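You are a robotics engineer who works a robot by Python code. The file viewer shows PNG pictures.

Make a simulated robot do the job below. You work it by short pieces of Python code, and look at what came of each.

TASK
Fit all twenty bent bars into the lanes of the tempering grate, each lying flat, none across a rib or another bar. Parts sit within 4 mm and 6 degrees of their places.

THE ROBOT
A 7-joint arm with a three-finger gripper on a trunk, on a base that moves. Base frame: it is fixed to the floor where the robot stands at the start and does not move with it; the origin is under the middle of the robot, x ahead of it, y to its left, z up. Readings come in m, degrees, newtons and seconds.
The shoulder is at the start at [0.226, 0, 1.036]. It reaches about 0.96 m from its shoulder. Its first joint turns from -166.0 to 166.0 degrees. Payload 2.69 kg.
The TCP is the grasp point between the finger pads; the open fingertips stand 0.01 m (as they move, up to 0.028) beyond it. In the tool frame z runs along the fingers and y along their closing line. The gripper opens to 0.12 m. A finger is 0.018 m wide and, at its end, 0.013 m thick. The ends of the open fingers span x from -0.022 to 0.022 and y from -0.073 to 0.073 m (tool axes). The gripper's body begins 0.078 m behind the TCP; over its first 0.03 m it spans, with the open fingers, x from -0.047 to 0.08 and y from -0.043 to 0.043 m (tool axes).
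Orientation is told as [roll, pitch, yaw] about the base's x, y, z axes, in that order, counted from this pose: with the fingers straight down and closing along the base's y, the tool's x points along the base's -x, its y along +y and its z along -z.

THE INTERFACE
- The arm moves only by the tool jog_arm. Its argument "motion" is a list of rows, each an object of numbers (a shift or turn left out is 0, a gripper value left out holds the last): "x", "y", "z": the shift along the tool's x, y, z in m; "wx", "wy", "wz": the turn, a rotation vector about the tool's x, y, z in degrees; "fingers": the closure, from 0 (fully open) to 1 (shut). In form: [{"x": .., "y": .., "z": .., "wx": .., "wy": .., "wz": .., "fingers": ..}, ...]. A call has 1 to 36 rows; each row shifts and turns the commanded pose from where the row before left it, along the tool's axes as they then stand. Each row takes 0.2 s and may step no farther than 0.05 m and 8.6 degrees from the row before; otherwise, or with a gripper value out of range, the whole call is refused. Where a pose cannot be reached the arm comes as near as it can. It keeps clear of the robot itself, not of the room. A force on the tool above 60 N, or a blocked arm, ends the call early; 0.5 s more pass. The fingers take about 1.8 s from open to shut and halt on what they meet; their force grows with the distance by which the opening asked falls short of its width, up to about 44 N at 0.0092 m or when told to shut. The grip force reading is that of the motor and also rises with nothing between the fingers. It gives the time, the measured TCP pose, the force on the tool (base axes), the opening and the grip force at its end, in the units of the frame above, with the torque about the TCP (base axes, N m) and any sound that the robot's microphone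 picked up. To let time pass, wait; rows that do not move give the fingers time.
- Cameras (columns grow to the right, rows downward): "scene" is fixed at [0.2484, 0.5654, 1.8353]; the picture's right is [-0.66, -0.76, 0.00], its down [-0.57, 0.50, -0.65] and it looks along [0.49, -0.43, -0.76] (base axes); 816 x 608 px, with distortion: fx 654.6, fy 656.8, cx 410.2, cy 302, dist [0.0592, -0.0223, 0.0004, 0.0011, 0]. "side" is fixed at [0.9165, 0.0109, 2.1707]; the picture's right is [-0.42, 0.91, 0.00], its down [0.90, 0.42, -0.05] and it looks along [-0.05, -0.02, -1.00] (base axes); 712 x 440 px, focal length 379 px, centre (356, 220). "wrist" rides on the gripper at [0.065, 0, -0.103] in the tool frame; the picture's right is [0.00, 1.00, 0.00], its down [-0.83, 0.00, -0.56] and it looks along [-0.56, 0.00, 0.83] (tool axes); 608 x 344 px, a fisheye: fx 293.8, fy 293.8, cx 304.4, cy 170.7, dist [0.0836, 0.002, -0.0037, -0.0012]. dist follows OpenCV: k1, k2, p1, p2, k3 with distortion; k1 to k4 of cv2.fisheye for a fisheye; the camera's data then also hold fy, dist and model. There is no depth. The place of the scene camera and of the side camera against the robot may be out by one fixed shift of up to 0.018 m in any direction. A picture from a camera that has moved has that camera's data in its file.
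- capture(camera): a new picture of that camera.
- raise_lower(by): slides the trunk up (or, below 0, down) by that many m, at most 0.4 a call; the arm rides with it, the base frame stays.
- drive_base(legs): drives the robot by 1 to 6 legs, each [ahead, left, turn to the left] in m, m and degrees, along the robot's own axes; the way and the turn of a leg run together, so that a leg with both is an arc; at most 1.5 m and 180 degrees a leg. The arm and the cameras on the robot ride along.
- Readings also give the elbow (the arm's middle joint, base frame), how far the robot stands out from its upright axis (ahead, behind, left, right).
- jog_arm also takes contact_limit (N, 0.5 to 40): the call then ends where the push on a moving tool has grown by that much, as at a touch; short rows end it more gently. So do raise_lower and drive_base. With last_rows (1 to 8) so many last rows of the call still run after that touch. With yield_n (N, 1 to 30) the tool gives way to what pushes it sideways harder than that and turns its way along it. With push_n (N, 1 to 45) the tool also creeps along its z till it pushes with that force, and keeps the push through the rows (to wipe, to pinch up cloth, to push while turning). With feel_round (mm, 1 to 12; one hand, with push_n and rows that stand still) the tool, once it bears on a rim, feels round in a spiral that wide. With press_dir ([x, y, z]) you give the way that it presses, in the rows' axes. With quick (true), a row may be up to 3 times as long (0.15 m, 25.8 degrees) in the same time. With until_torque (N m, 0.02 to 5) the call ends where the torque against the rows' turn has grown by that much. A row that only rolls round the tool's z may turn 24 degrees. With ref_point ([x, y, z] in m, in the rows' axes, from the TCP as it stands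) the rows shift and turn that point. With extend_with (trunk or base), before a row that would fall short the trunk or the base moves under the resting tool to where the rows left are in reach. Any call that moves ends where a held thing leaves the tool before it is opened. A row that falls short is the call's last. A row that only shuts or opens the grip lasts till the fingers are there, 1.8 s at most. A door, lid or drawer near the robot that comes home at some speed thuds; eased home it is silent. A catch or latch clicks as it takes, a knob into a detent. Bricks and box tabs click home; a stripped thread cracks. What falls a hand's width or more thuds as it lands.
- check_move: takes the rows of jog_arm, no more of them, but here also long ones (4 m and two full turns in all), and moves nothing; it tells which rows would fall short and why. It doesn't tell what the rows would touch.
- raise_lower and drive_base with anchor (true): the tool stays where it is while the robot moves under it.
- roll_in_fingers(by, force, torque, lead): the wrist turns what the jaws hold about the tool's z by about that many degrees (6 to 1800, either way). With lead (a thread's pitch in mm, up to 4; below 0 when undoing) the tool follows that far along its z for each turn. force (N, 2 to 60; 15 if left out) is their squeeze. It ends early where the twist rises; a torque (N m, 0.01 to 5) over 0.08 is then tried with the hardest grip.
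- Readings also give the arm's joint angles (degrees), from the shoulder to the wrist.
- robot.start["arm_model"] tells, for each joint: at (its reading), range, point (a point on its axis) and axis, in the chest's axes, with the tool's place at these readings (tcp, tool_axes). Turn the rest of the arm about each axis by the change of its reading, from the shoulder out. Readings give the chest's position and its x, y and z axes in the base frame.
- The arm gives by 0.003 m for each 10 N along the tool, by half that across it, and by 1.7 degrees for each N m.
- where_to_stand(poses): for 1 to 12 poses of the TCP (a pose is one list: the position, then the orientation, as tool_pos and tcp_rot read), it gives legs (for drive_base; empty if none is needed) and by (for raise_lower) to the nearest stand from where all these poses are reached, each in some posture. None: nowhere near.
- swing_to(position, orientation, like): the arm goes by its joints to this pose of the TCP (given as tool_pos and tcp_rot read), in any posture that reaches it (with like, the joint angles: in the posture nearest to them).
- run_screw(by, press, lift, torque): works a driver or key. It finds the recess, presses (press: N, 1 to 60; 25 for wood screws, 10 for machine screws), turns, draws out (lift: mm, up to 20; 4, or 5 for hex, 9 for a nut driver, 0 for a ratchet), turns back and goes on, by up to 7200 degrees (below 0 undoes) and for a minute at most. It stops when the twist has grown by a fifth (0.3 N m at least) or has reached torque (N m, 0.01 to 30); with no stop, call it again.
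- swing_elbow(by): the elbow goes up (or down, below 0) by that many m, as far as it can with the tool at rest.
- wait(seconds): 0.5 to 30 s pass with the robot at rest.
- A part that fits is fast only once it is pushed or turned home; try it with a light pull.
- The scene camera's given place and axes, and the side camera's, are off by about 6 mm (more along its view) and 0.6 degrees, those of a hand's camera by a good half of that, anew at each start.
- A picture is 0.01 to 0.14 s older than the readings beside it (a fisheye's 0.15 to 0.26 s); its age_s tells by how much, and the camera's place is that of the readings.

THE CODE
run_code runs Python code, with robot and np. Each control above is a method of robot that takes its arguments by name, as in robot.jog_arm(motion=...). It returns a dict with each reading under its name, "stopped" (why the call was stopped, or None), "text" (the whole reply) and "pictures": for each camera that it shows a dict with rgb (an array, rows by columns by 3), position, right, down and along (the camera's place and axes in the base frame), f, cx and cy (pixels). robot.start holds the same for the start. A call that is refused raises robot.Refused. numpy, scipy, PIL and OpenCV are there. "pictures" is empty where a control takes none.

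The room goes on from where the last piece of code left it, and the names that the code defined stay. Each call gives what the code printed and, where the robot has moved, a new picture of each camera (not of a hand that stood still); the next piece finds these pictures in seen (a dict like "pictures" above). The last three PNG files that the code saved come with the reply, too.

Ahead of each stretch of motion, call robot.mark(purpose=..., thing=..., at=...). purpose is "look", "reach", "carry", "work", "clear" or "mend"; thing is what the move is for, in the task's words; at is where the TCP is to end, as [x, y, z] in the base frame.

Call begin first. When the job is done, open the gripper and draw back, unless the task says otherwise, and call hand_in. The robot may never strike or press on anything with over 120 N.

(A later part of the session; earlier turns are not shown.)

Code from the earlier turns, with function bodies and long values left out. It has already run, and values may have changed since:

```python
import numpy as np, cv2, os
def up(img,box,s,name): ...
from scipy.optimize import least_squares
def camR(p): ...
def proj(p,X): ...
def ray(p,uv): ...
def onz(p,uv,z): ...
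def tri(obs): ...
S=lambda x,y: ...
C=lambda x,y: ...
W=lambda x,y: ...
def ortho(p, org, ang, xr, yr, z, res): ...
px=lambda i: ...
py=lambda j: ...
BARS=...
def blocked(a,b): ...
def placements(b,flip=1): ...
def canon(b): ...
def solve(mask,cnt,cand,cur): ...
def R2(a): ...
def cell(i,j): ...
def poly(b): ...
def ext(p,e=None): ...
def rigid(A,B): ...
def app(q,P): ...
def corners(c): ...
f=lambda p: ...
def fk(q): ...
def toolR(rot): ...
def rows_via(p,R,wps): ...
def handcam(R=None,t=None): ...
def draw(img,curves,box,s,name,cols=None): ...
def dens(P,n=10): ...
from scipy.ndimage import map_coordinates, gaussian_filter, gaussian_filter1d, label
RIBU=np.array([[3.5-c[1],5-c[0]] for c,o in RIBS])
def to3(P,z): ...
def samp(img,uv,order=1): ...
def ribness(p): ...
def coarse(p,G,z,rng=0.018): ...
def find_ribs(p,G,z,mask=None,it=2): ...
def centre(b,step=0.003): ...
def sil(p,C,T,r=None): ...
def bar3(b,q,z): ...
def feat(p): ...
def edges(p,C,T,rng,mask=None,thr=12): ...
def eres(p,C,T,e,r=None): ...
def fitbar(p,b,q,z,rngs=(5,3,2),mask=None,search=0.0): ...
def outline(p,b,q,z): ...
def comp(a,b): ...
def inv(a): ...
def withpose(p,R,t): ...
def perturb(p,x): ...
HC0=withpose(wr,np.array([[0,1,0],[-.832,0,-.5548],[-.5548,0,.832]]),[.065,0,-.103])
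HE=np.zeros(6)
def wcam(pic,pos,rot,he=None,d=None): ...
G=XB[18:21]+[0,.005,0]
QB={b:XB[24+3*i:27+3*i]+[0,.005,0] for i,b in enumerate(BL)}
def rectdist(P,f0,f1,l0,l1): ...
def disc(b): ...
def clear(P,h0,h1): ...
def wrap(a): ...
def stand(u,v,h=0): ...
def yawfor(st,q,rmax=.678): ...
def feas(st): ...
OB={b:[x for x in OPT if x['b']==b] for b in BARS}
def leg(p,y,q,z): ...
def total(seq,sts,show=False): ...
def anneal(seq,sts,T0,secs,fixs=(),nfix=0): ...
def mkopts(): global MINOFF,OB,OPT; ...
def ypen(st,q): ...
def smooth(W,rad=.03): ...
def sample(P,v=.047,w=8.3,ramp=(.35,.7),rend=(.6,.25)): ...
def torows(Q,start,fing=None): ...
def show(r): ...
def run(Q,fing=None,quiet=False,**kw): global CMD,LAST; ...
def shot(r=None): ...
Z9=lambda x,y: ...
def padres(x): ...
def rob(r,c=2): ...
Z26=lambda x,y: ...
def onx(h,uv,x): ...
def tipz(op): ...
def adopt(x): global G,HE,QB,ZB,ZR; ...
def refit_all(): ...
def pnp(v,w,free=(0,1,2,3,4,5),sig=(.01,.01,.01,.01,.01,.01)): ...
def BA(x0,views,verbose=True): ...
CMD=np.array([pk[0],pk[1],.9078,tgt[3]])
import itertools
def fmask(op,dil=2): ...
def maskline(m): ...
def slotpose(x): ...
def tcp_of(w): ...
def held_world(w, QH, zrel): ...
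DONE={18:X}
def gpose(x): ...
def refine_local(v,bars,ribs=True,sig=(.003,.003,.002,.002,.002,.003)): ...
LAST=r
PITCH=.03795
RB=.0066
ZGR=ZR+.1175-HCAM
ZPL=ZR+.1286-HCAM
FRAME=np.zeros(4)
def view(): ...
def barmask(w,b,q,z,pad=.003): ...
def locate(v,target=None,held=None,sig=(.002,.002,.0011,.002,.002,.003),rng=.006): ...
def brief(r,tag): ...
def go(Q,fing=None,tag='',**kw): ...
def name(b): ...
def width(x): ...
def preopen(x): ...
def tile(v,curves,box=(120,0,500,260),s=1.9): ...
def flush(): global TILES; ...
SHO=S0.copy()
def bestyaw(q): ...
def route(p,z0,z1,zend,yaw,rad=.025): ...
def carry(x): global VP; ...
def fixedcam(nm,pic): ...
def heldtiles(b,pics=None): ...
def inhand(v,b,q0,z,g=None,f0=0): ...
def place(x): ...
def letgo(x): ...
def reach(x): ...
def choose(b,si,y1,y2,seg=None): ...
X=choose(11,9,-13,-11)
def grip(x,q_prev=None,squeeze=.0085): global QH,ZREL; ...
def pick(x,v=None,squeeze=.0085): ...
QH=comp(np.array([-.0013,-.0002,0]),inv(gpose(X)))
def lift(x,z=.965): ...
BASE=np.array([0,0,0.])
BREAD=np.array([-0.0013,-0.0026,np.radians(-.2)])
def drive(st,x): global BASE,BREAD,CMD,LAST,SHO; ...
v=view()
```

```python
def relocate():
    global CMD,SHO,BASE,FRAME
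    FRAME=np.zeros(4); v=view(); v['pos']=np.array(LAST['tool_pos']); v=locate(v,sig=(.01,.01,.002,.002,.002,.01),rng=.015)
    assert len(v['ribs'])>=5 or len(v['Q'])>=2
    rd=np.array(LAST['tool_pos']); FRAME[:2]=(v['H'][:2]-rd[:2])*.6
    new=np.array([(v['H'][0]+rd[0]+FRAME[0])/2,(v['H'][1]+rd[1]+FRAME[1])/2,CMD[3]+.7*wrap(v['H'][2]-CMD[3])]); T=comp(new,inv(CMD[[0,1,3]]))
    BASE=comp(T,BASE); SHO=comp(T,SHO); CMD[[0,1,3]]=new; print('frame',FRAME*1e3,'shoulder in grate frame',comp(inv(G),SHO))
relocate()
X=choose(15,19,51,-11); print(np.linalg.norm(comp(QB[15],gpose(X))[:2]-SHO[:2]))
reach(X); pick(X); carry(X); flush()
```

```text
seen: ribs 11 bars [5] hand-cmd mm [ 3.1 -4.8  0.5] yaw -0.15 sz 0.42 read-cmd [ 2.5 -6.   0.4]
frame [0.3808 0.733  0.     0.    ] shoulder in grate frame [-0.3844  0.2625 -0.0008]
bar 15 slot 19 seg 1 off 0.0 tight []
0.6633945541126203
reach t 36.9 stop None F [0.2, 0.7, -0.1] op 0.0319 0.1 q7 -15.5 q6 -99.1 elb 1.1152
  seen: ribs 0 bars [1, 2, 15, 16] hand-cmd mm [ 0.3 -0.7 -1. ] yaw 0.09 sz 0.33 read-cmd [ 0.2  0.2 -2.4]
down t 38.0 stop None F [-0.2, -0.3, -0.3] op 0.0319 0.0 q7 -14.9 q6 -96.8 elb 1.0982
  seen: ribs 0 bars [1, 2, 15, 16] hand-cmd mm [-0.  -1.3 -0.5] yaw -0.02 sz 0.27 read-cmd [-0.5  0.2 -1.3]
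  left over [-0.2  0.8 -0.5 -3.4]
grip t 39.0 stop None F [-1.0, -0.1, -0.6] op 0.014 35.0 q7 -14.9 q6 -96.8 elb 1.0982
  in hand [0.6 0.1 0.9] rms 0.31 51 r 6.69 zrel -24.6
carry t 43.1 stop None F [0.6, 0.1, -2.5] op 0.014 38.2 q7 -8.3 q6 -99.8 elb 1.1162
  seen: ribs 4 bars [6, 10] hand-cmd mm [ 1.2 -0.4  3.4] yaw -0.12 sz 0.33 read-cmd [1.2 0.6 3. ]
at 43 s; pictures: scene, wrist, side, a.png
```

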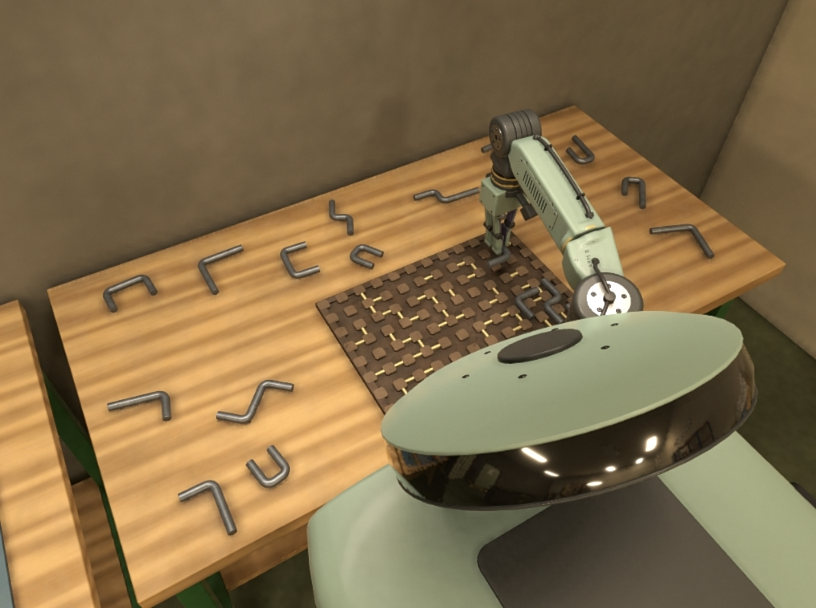

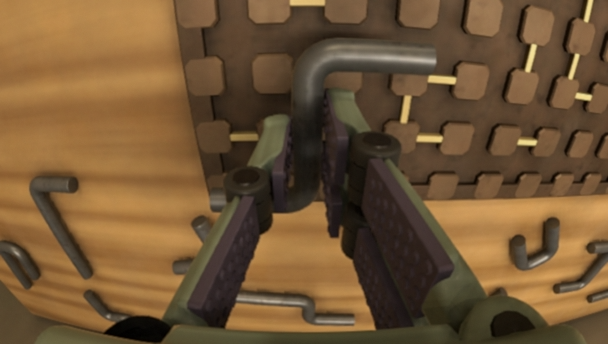

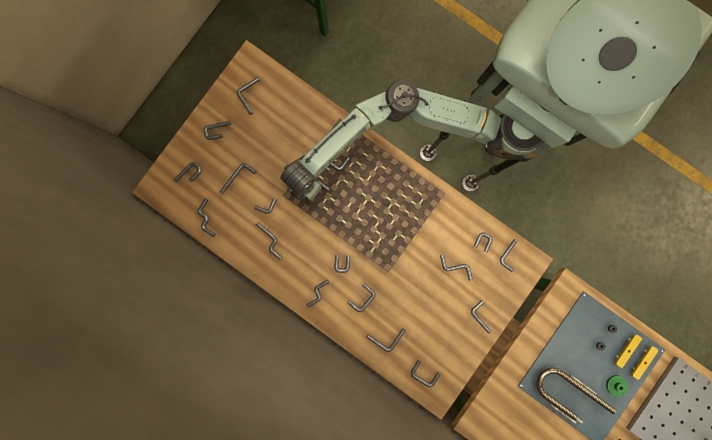

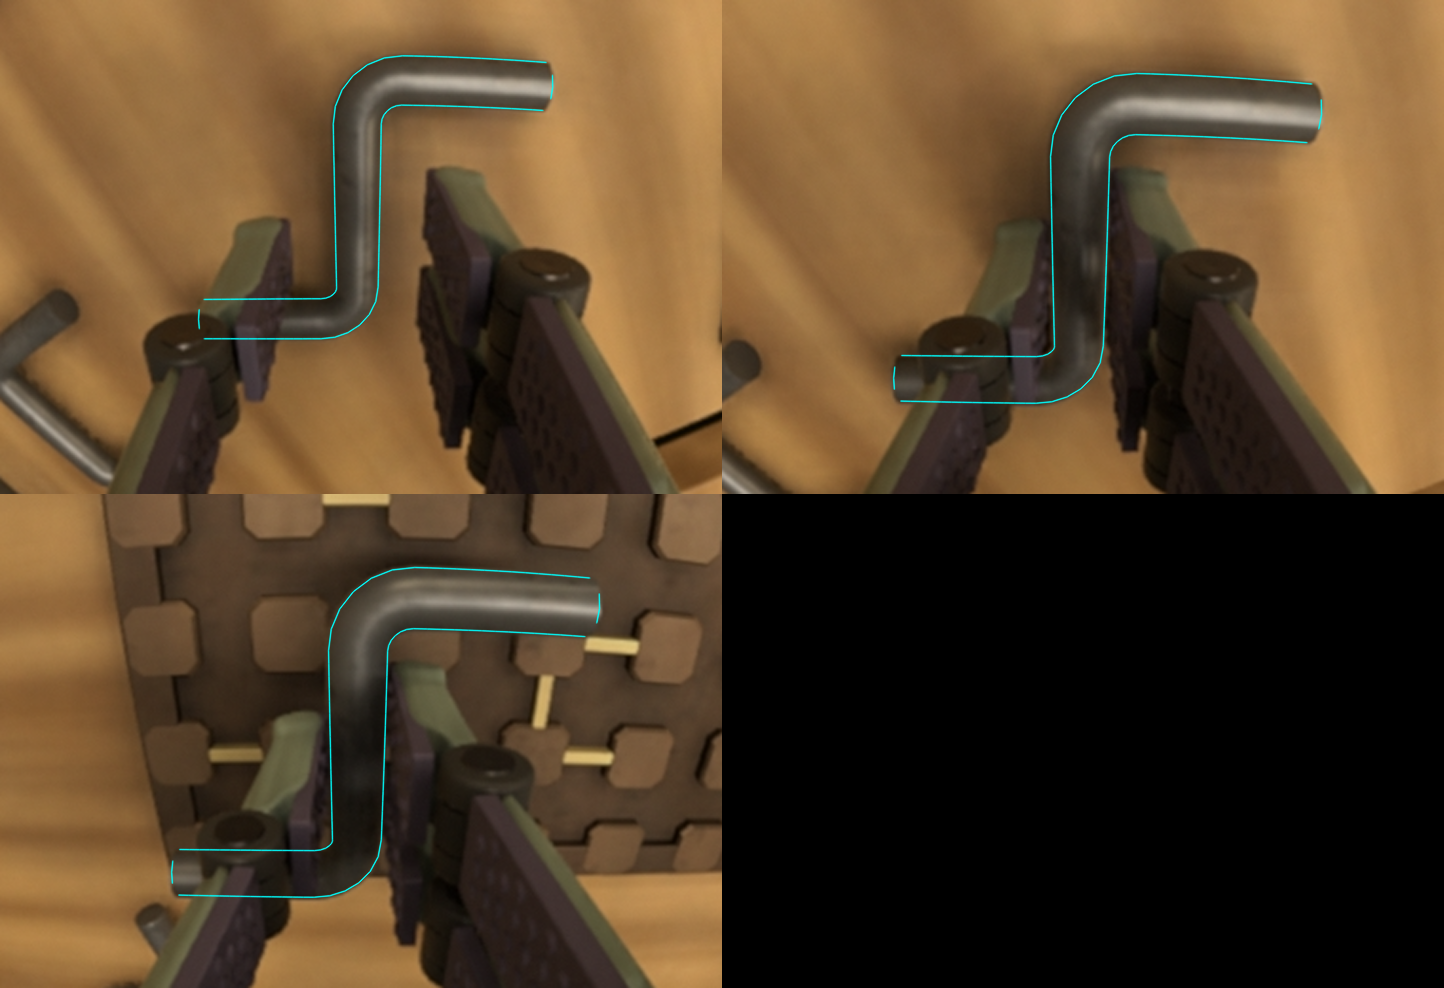

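```python
def fmask(op,dil=2):
    h=perturb(HC0,HE); m=np.zeros((344,608),np.uint8); hh=op/2; tz=tipz(op)
    def hull(P):
        P=np.array(P); P=np.concatenate([np.linspace(a,b,5) for a,b in itertools.combinations(P,2)])
        cv2.fillConvexPoly(m,cv2.convexHull(np.round(proj(h,P)).astype(np.int32)),1)
    for xc,s in((0,-1),(.013,1),(-.013,1)):
        hull([(xc+dx,s*y,z) for dx in(-.009,.009) for y,z in((hh,tz),(hh+.012,tz),(hh+.0155,tz-.045),(hh,tz-.047))])
        ky,kz=hh+.0128,tz-.0517
        hull([(xc+dx,s*(ky+.0078*np.cos(a)),kz+.0078*np.sin(a)) for dx in(-.0105,.0105) for a in np.arange(8)*np.pi/4])
        hull([(xc+dx,s*y,z) for dx in(-.009,.009) for y,z in((ky-.009,kz-.006),(ky+.0045,kz-.006),(.0273+.0035,-.078),(.0273-.009,-.078))])
    m[322:]=1; m[292:,455:560]=1; m[312:,100:175]=1
    return cv2.dilate(m,np.ones((2*dil+1,2*dil+1),np.uint8)).astype(bool)
PC=[];PN=[]
for i in range(12):
    for j in range(9):
        for n in((1,0),(-1,0),(0,1),(0,-1)):
            if (j==0 and n!=(-1,0))or(j==8 and n!=(1,0))or(i==0 and n!=(0,-1))or(i==11 and n!=(0,1)): continue
            for s in(-.0047,.0047): PC.append(np.array([4-j,5.5-i])*PITCH+s*np.array([n[1],n[0]])); PN.append(n)
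PC=np.array(PC); PN=np.array(PN,float); PH=.0098
def postedges(w,m,rng=3):
    if 'lr' not in w: w['lr']=w['rgb'][...,0].astype(float)
    E=to3(app(G,PC+PH*PN),ZR); N=to3(PN@R2(G[2]).T,0); T=np.cross(N,[0,0,1]); uv=proj(w,E); t=proj(w,E+1e-4*T)-uv; t/=np.linalg.norm(t,axis=1)[:,None]
    n=t[:,::-1]*[1,-1]; n*=np.sign((n*(proj(w,E+1e-4*N)-uv)).sum(1))[:,None]
    s=np.arange(-rng-2,rng+2.01,.25); U=uv[:,None]+s[None,:,None]*n[:,None]
    v=(samp(w['lr'],U)+samp(w['lr'],U+.8*t[:,None])+samp(w['lr'],U-.8*t[:,None]))/3
    ok=~np.isnan(v).any(1)&(np.linalg.norm(E-w['position'],axis=1)<.27)&~(np.nan_to_num(samp(m.astype(float),U)).max(1)>.3); v=np.nan_to_num(v)
    g=-gaussian_filter1d(v,3,axis=1,order=1,mode='nearest')*4; g[:,:8]=0; g[:,-8:]=0; k=g.argmax(1); gm=g[np.arange(len(k)),k]
    ok&=(k>8)&(k<len(s)-9)&(gm>4)&(v.max(1)<175)
    ww=np.clip(g-.6*gm[:,None],0,None)*(np.abs(s[None]-s[k][:,None])<2); off=(ww*s).sum(1)/np.maximum(ww.sum(1),1e-9)
    return (uv+off[:,None]*n)[ok],n[ok],ok
ZIN=ZR+.002
def locate(v,target=None,held=None,sig=(.002,.002,.0011,.002,.002,.003),rng=.006):
    m=fmask(v['op'])
    if held: m=m|barmask(wcam(v['pic'],[0,0,0],[0,0,0]),*held,pad=.001)
    d=np.zeros(6); w=wcam(v['pic'],v['pos'],v['rot']); Gc=coarse(w,G,ZR,rng); Q={}
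    bars=[b for b in BARS if b not in DONE and not(held and b==held[0])]
    for it in range(3):
        w=wcam(v['pic'],v['pos'],v['rot'],d=d); E={} if it<2 else E
        m2=m.copy()
        for b,x in DONE.items(): m2|=barmask(w,b,comp(G,slotpose(x)),ZIN,.0003)
        o=find_ribs(w,Gc if it==0 else G,ZR,m)
        if len(o)<3: o={}
        pe=postedges(w,m2,4 if it<2 else 2) if (it or not o) else (np.zeros((0,2)),np.zeros((0,2)),np.zeros(len(PC),bool))
        for b in (bars if it<2 else []):
            C,T=bar3(b,QB[b],ZB); uv=proj(w,C); ins=(uv[:,0]>5)&(uv[:,0]<603)&(uv[:,1]>5)&(uv[:,1]<320)
            if ins.mean()<.25 or np.linalg.norm(C.mean(0)-w['position'])>.34: continue
            if edges(w,C,T,6,m)[2].sum()<15: continue
            q,e,rms,rr=fitbar(w,b,Q.get(b,QB[b]),ZB,(7,3,2) if it==0 else (3,2),mask=m)
            if e[2].sum()>=15 and np.linalg.norm(q[:2]-QB[b][:2])<.015 and rms<1: E[b]=e
        ks=list(o); U=np.array([o[k] for k in ks]).reshape(-1,2); Xw=to3(app(G,RIBU[ks]*PITCH),ZR); bl=list(E); CT={b:centre(b) for b in bl}
        def pres(w,h): return ((proj(w,to3(app(G,PC[pe[2]]+(PH+h)*PN[pe[2]]),ZR))-pe[0])*pe[1]).sum(1)
        def res(x):
            w=wcam(v['pic'],v['pos'],v['rot'],d=x[:6]); out=[x[:6]/np.array(sig),[x[6]/.0003],rob((proj(w,Xw)-U).ravel()/.35),rob(pres(w,x[6])/.3,1.5)*.3/.9]
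            for i,b in enumerate(bl):
                y=x[7+4*i:11+4*i]; q=QB[b]+y[:3]; c,t=CT[b]
                out+=[y/[.0007,.0007,.008,.00012],rob(eres(w,to3(app(q,c),ZB),to3(t@R2(q[2]).T,0),E[b],RB+y[3])/.4)*.4/(1. if b==target else 2.)]
            return np.concatenate(out)
        r=least_squares(res,np.append(d,np.zeros(1+4*len(bl))),x_scale=1e-3,max_nfev=12); d=r.x[:6]; Q={b:QB[b]+r.x[7+4*i:10+4*i] for i,b in enumerate(bl)}
    w=wcam(v['pic'],v['pos'],v['rot'],d=d); sg=np.sqrt(np.diag(np.linalg.inv(r.jac.T@r.jac)))[:6]
    H,zt,e=held_world(w,None,ZB-ZGR); v.update(w=w,H=H,z=zt,Q=Q,ribs=o,mask=m,sg=sg,pe=pe)
    pr=pres(w,r.x[6])
    print('  seen: ribs',len(o),'posts',len(pr),(round(np.median(np.abs(pr)),2),round((PH+r.x[6])*1e3,1)) if len(pr) else '','bars',bl,'hand-cmd',(np.append(H[:2]-v['cmd'][:2],zt-v['cmd'][2])*1e3).round(1),'yaw',round(np.degrees(wrap(H[2]-v['cmd'][3])),2),'sz',round(sg[2]*1e3,2),'read-cmd',((v['rd']-v['cmd'][:3])*1e3).round(1))
    return v
np.set_printoptions(legacy='1.25')
VP=locate(VP,held=(15,QH,ZREL),sig=(.003,.003,.002,.003,.003,.004))
draw(VP['pic']['rgb'],list(VP['pe'][0])+list(VP['ribs'].values())+maskline(VP['mask']),(0,0,608,344),2.4,'a.png')
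```

```text
seen: ribs 4 posts 105 (0.15, 10.4) bars [6, 10] hand-cmd [1.3 0.  3.2] yaw -0.15 sz 0.19 read-cmd [1.2 0.6 3. ]
at 43 s; pictures: a.png
```

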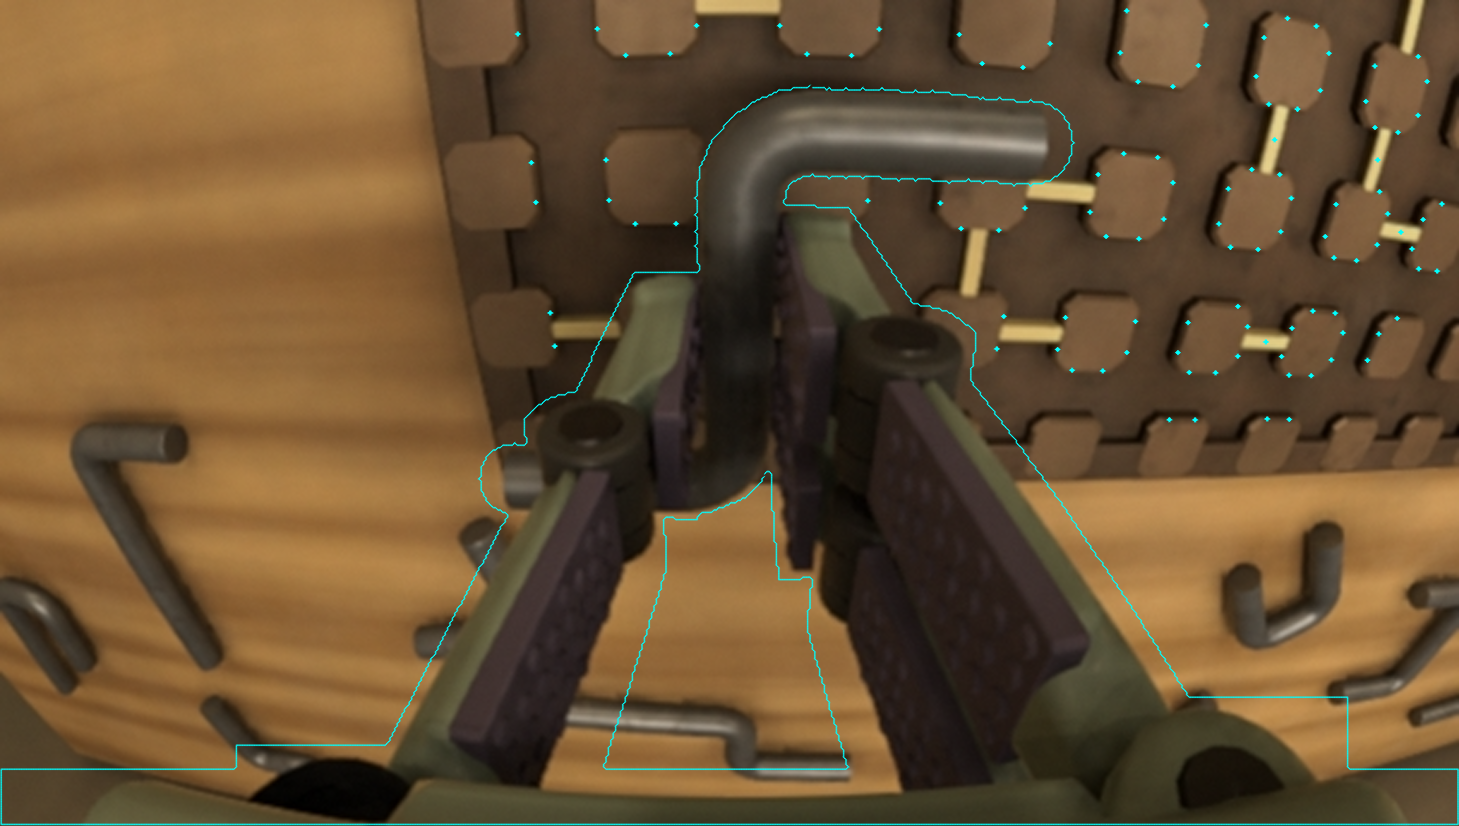

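```python
PH=.0104
place(X); letgo(X); X=choose(3,7,-15,-11); print(np.linalg.norm(comp(QB[3],gpose(X))[:2]-SHO[:2])); reach(X); pick(X); carry(X); flush()
```

```text
set t 44.3 stop None F [-0.4, -0.4, -2.6] op 0.014 39.5 q7 -7.6 q6 -98.1 elb 1.1023
  seen: ribs 4 posts 103 (0.37, 10.6) bars [5, 10] hand-cmd [0.5 0.1 2.7] yaw -0.23 sz 0.16 read-cmd [-0.7 -0.   2.8]
  off its place by mm [-0.8  0.1] max 0.9 z -0.4
open t 44.9 stop None F [-0.4, 0.4, 0.3] op 0.0219 0.0 q7 -7.6 q6 -98.1 elb 1.1023
bar 3 slot 7 seg 1 off 0.014 tight []
0.6732789266825387
reach t 47.9 stop None F [0.4, -1.0, -0.1] op 0.0322 0.0 q7 24.3 q6 -99.4 elb 1.118
  seen: ribs 0 posts 0  bars [2, 3, 4, 5] hand-cmd [ 0.3 -1.1  1.5] yaw -0.01 sz 0.31 read-cmd [0.9 1.2 2.2]
down t 49.0 stop None F [0.1, -1.7, 0.9] op 0.0322 0.0 q7 26.0 q6 -96.7 elb 1.0991
  seen: ribs 0 posts 0  bars [2, 3, 4, 5] hand-cmd [ 0.6 -0.9  0.5] yaw -0.05 sz 0.24 read-cmd [1.6 1.1 0.9]
  left over [-0.2 -0.1  1.   0.2]
grip t 50.4 stop None F [0.8, -0.1, 0.0] op 0.0142 38.3 q7 26.0 q6 -96.7 elb 1.0991
  in hand [ 0.1 -0.4  0.7] rms 0.38 56 r 6.71 zrel -24.1
carry t 53.3 stop None F [0.6, -0.8, -2.1] op 0.0142 37.6 q7 55.4 q6 -96.5 elb 1.1272
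  seen: ribs 22 posts 140 (0.22, 10.6) bars [17, 20] hand-cmd [ 0.7 -0.1  2.1] yaw -0.16 sz 0.18 read-cmd [0.4 0.6 0.3]
at 53 s; pictures: scene, wrist, side, a.png
```

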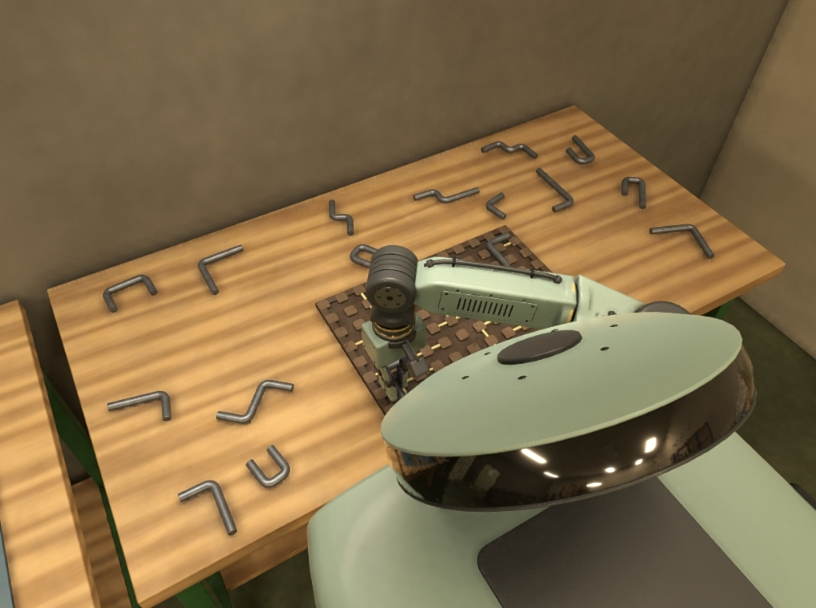

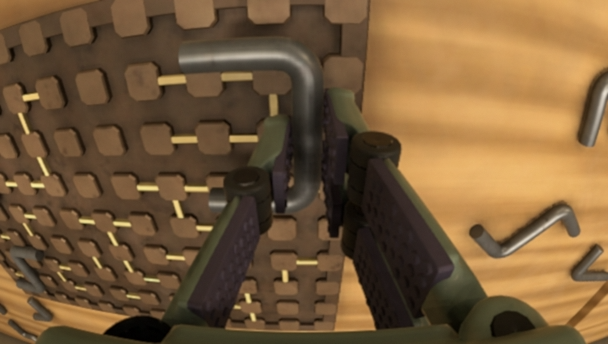

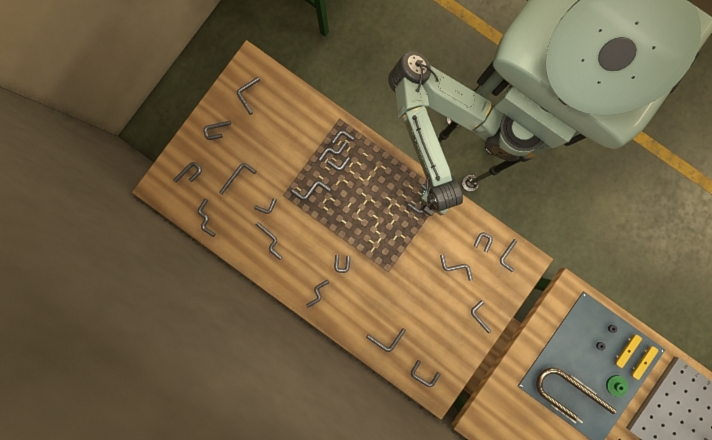

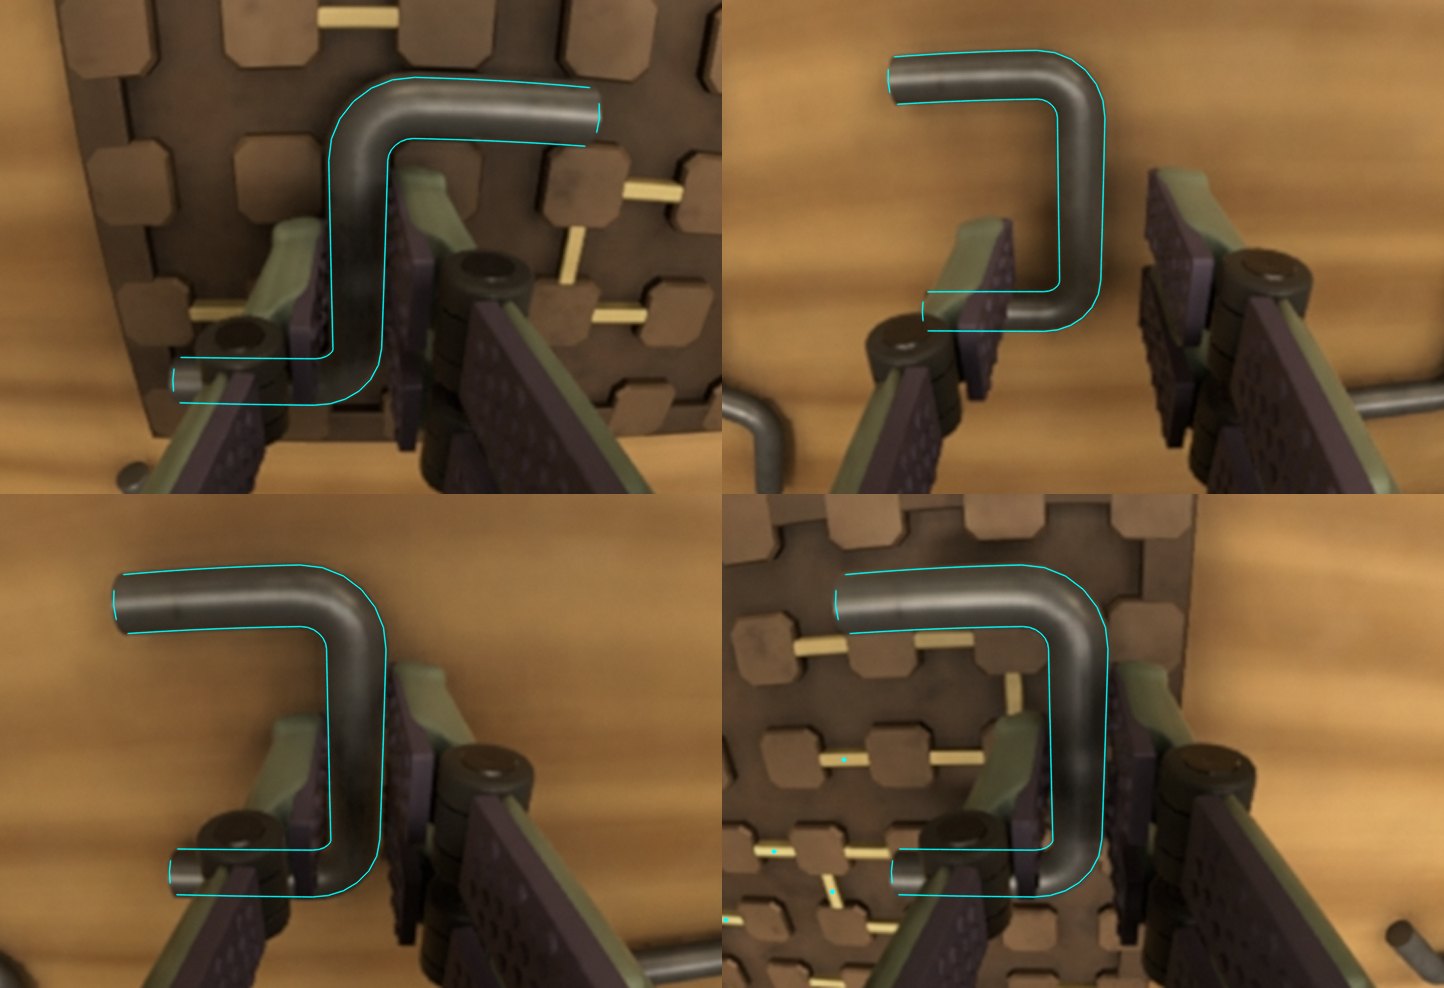

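```python
_go=go
def go(Q,fing=None,tag='',**kw):
    if tag in('reach','carry'):
        t=robot.check_move(motion=torows(Q,CMD))['text']
        if 'every row' not in t: raise RuntimeError(tag+': '+t)
    return _go(Q,fing,tag,**kw)
place(X); letgo(X); X=choose(19,8,-11,-101); reach(X); pick(X); carry(X); flush()
```

```text
set t 54.5 stop None F [0.0, 0.4, -1.9] op 0.0142 38.0 q7 55.7 q6 -94.3 elb 1.1169
  seen: ribs 20 posts 147 (0.24, 10.6) bars [17] hand-cmd [1.1 0.7 2. ] yaw -0.38 sz 0.18 read-cmd [-0.9  1.7  1.7]
  off its place by mm [0.4 0.8] max 1.0 z -0.1
open t 55.1 stop None F [0.1, 0.0, 0.0] op 0.0219 0.0 q7 55.2 q6 -94.4 elb 1.1157
bar 19 slot 8 seg 1 off 0.013 tight []
reach t 57.6 stop None F [0.5, 0.8, 0.7] op 0.032 0.1 q7 104.4 q6 -90.1 elb 1.1658
  seen: ribs 6 posts 0  bars [16, 17, 19, 20] hand-cmd [-0.7 -1.6  1.6] yaw 0.13 sz 0.44 read-cmd [ 0.3 -0.5  0.1]
down t 58.8 stop None F [0.1, 0.2, 0.3] op 0.032 0.0 q7 105.5 q6 -87.5 elb 1.1512
  seen: ribs 4 posts 0  bars [17, 19, 20] hand-cmd [0.2 0.4 1.4] yaw 0.17 sz 0.37 read-cmd [1.  2.2 0.5]
  left over [-0.5 -1.6  0.2 -0.8]
grip t 59.4 stop None F [0.3, 0.9, -0.3] op 0.0142 7.6 q7 105.4 q6 -87.5 elb 1.149
  in hand [-0.2 -0.4 -0.9] rms 0.26 31 r 6.7 zrel -24.0
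carry t 62.9 stop None F [-0.8, 0.4, -1.9] op 0.0142 38.8 q7 121.8 q6 -98.2 elb 1.1207
  seen: ribs 20 posts 142 (0.21, 10.5) bars [] hand-cmd [ 1.2 -0.3  1.7] yaw 0.0 sz 0.25 read-cmd [0.2 0.6 1.8]
at 63 s; pictures: scene, wrist, side, a.png
```

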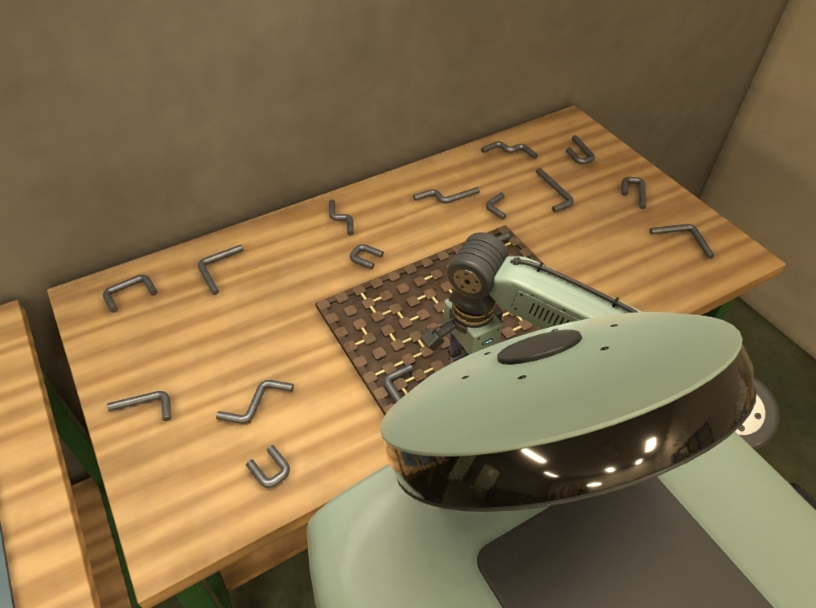

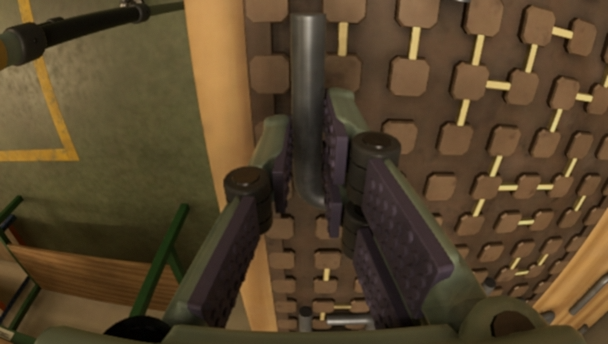

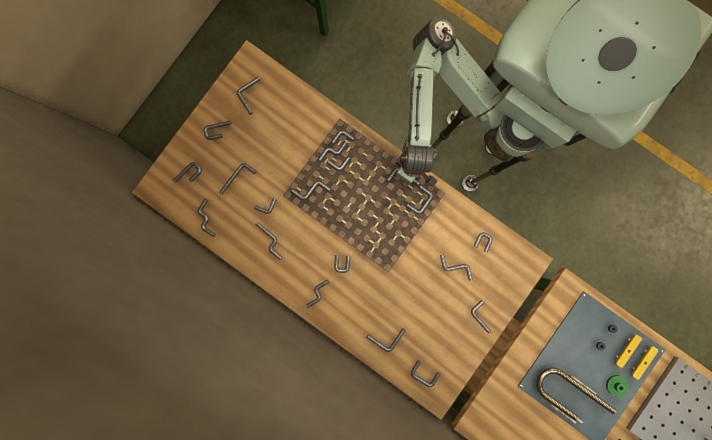

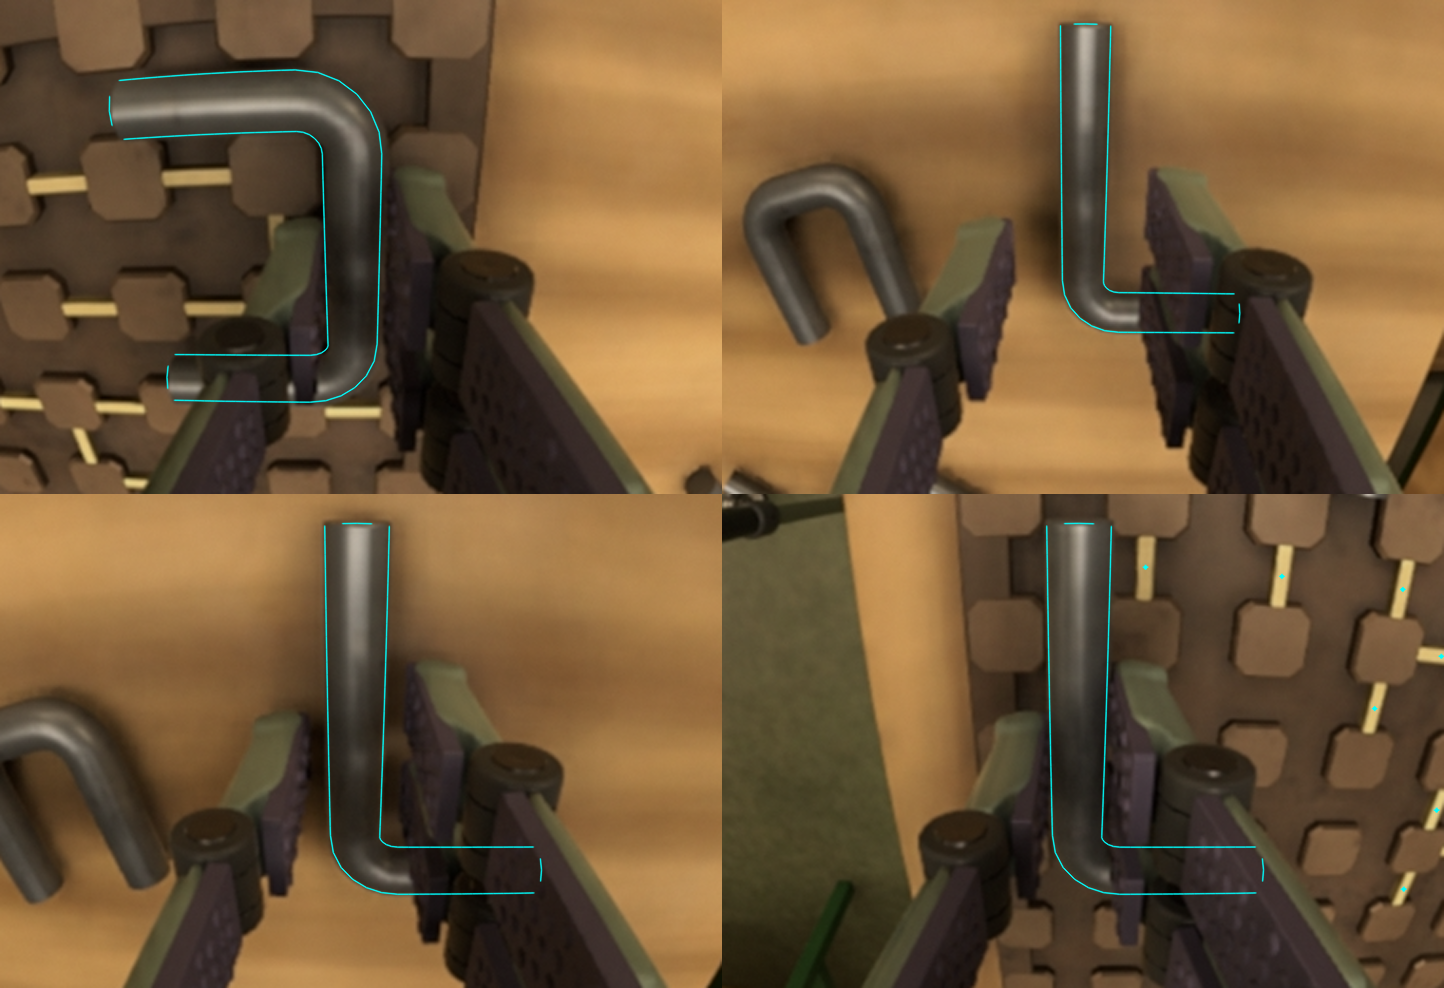

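```python
def grip(x,q_prev=None,squeeze=.0085):
    global QH,ZREL,LAST
    b=x['b']; wd=width(x); zg=ZGR+tipz(wd)-tipz(.0137)
    v=locate(view(),target=b); q=v['Q'].get(b,QB[b] if q_prev is None else q_prev); want=comp(q,gpose(x))
    d=np.array([want[0]-v['H'][0],want[1]-v['H'][1],zg-v['z'],wrap(want[2]-v['H'][2])]); print('  left over',(d*1e3).round(1)); assert np.abs(d[:3]).max()<.004
    d0=d.copy(); d[np.abs(d)<[.0018,.0018,.0009,.012]]=0; t=CMD+d; f=1-(wd-squeeze)/.12; zh=v['z']+d[2]; f0=(R2(-CMD[3])@(d0-d)[:2])[0]
    robot.mark(purpose='reach',thing=name(b),at=t[:3].tolist())
    r=go([t,t],[1-(wd+.008)/.12,f],tag='grip') if d.any() else go([t],[f],tag='grip')
    if r['gripper_force']<25: r=LAST=robot.wait(seconds=.5); brief(r,'wait')
    assert abs(r['opening']-wd)<.003 and r['gripper_force']>20,'opening'
    v=view(); ZREL=ZB-zh; w,QH,e,rms,rr=inhand(v,b,inv(gpose(x)),ZREL,f0=f0); dq=comp(QH,gpose(x)); dq[2]=wrap(dq[2])
    print('  in hand',(dq*1e3).round(1),'rms',round(rms,2),e[2].sum(),'r',round(rr*1e3,2),'zrel',round(ZREL*1e3,1)); tile(v,outline(w,b,QH,ZREL))
    assert np.abs(dq[:2]).max()<.003 and abs(dq[2])<.03
PH=.0105
place(X); letgo(X); X=choose(17,0,-53,-11); reach(X); pick(X); carry(X); flush()
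```

```text
set t 64.1 stop None F [-0.3, 0.0, -1.1] op 0.0142 38.2 q7 122.1 q6 -96.7 elb 1.1061
  seen: ribs 15 posts 142 (0.35, 10.6) bars [] hand-cmd [ 0.9 -0.9  2.7] yaw 0.15 sz 0.23 read-cmd [ 0.6 -0.6  3.3]
  off its place by mm [-0.2 -0.6] max 0.7 z 1.1
open t 64.8 stop None F [-0.4, -0.3, 0.1] op 0.022 0.7 q7 122.1 q6 -96.7 elb 1.1061
bar 17 slot 0 seg 1 off 0.0 tight []
reach t 67.5 stop None F [0.4, -0.2, -0.5] op 0.032 0.1 q7 117.2 q6 -93.2 elb 1.1459
  seen: ribs 17 posts 0  bars [16, 17] hand-cmd [ 0.7  0.8 -0.2] yaw -0.01 sz 0.27 read-cmd [-1.   2.2  0. ]
down t 68.6 stop None F [-0.3, -0.2, -0.5] op 0.032 0.1 q7 117.8 q6 -90.3 elb 1.1344
  seen: ribs 8 posts 4 (0.46, 10.6) bars [16, 17] hand-cmd [ 1.2  0.7 -0. ] yaw -0.04 sz 0.23 read-cmd [ 0.9  1.9 -1.3]
  left over [-0.7 -0.2 -0.1  0.8]
grip t 69.6 stop None F [0.6, 0.1, 0.2] op 0.014 32.1 q7 117.8 q6 -90.3 elb 1.1344
  in hand [ 0.3 -0.1  1. ] rms 0.25 56 r 6.71 zrel -24.3
carry t 72.7 stop None F [-0.2, 0.7, -2.2] op 0.014 31.3 q7 13.6 q6 -99.5 elb 1.1166
  seen: ribs 20 posts 164 (0.21, 10.6) bars [] hand-cmd [ 1.  -0.8  2.8] yaw -0.3 sz 0.1 read-cmd [ 0.6 -0.1  3.4]
at 73 s; pictures: scene, wrist, side, a.png
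```

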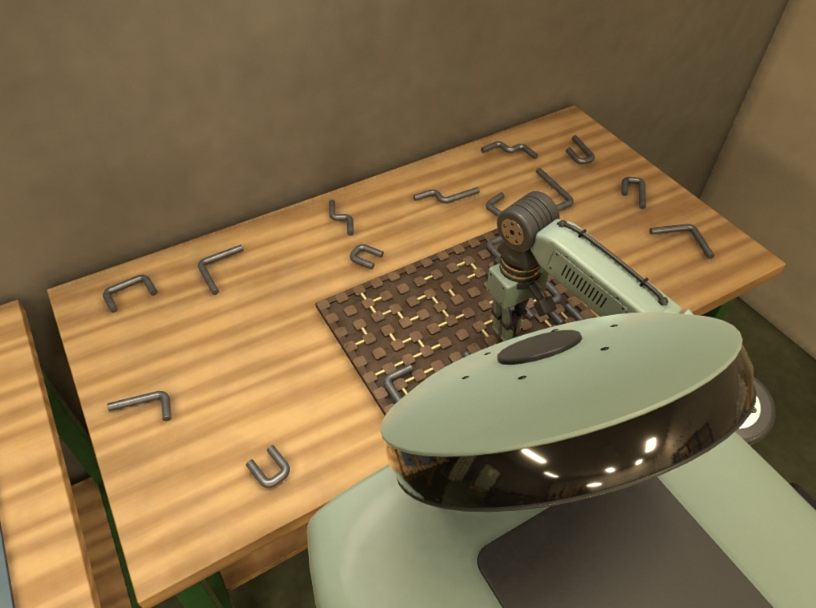

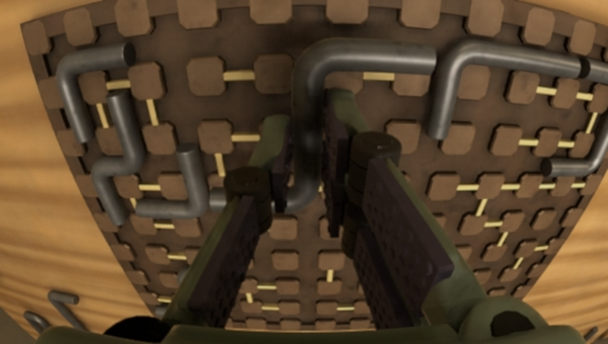

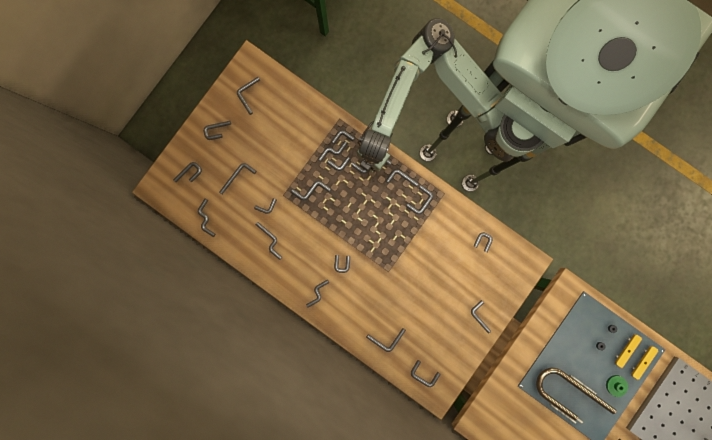

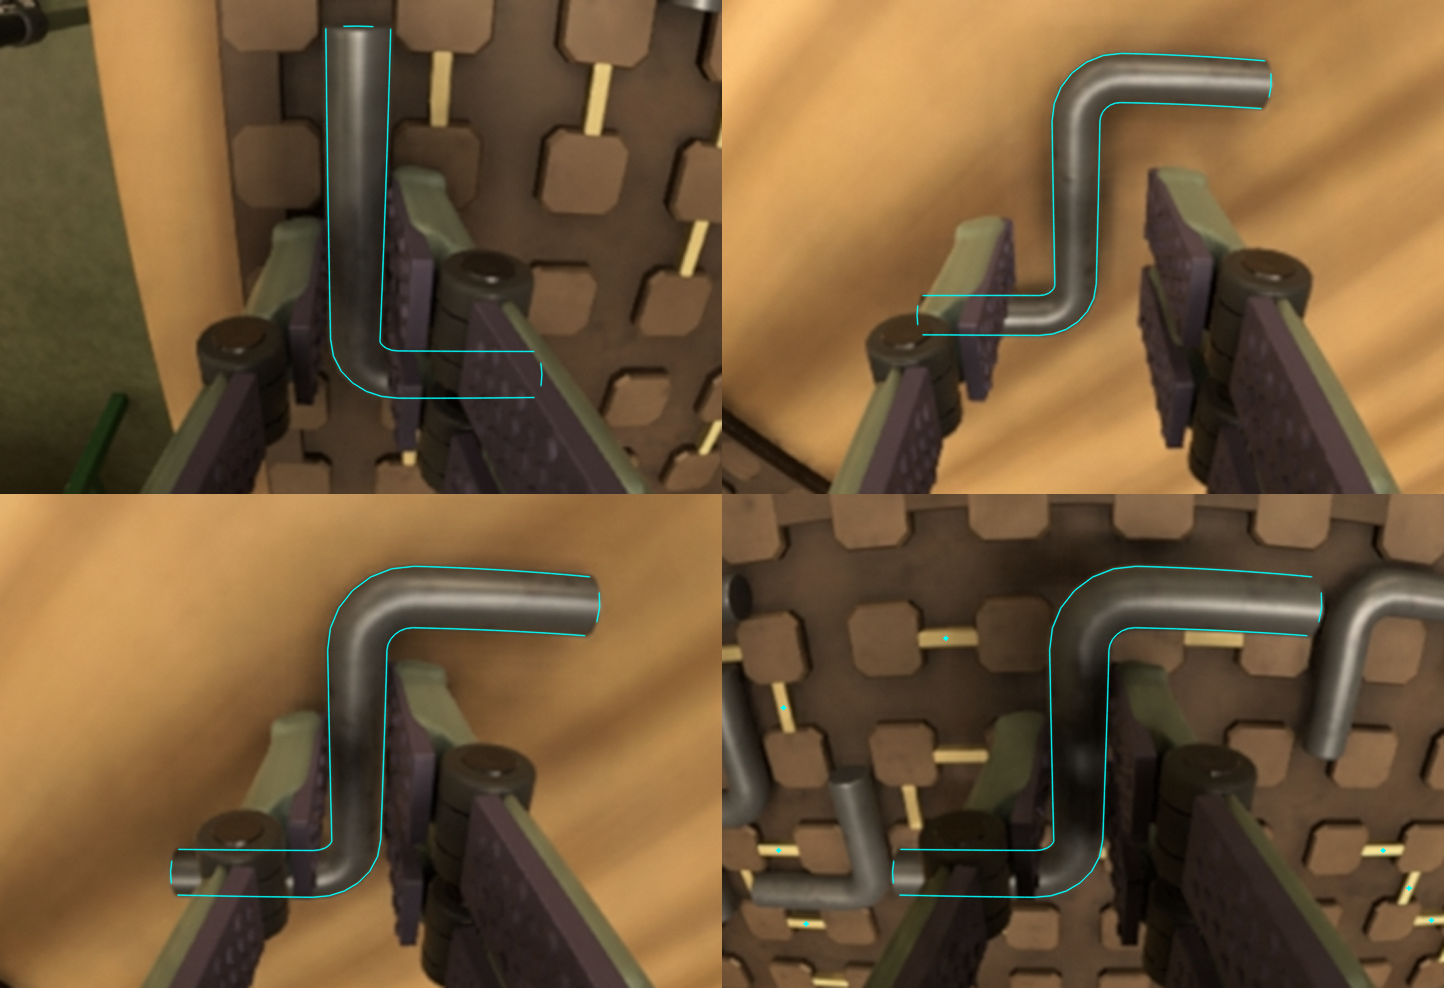

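```python
place(X); letgo(X); X=choose(20,1,0,79); reach(X); pick(X); carry(X); flush()
```

```text
set t 74.2 stop None F [-0.1, 0.4, -1.6] op 0.014 31.8 q7 13.7 q6 -98.0 elb 1.0973
  seen: ribs 17 posts 177 (0.27, 10.6) bars [] hand-cmd [ 1.2 -0.4  2.1] yaw -0.16 sz 0.09 read-cmd [0.5 0.2 3. ]
  off its place by mm [0.2 0.4] max 0.6 z -0.7
open t 74.7 stop None F [0.1, -0.2, 0.2] op 0.0212 0.4 q7 13.7 q6 -98.0 elb 1.0996
bar 20 slot 1 seg -1 off 0.012 tight []
reach t 77.8 stop None F [-0.4, 0.4, -0.1] op 0.0701 0.0 q7 83.2 q6 -91.9 elb 1.1539
  seen: ribs 5 posts 0  bars [20] hand-cmd [ 0.3 -0.3  3. ] yaw -0.06 sz 0.39 read-cmd [1.2 1.  2. ]
down t 78.9 stop None F [-1.2, -1.1, 0.1] op 0.0701 0.1 q7 84.3 q6 -89.1 elb 1.1363
  seen: ribs 0 posts 0  bars [20] hand-cmd [-0.1 -0.9  2.2] yaw -0.01 sz 0.31 read-cmd [-0.8 -0.1  1.8]
  left over [0.3 1.  0.8 1. ]
grip t 80.1 stop None F [-1.1, 1.2, 3.4] op 0.0515 37.8 q7 84.1 q6 -89.1 elb 1.138
  in hand [ 0.5 -0.3 -0.6] rms 0.28 69 r 6.66 zrel -22.7
carry t 83.8 stop None F [-0.2, 0.4, -1.8] op 0.0515 37.6 q7 -84.6 q6 -100.1 elb 1.1115
  seen: ribs 20 posts 149 (0.26, 10.6) bars [] hand-cmd [ 1.6 -0.7  1.2] yaw -0.27 sz 0.19 read-cmd [ 0.4 -0.1  2.6]
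at 84 s; pictures: scene, wrist, side, a.png
```

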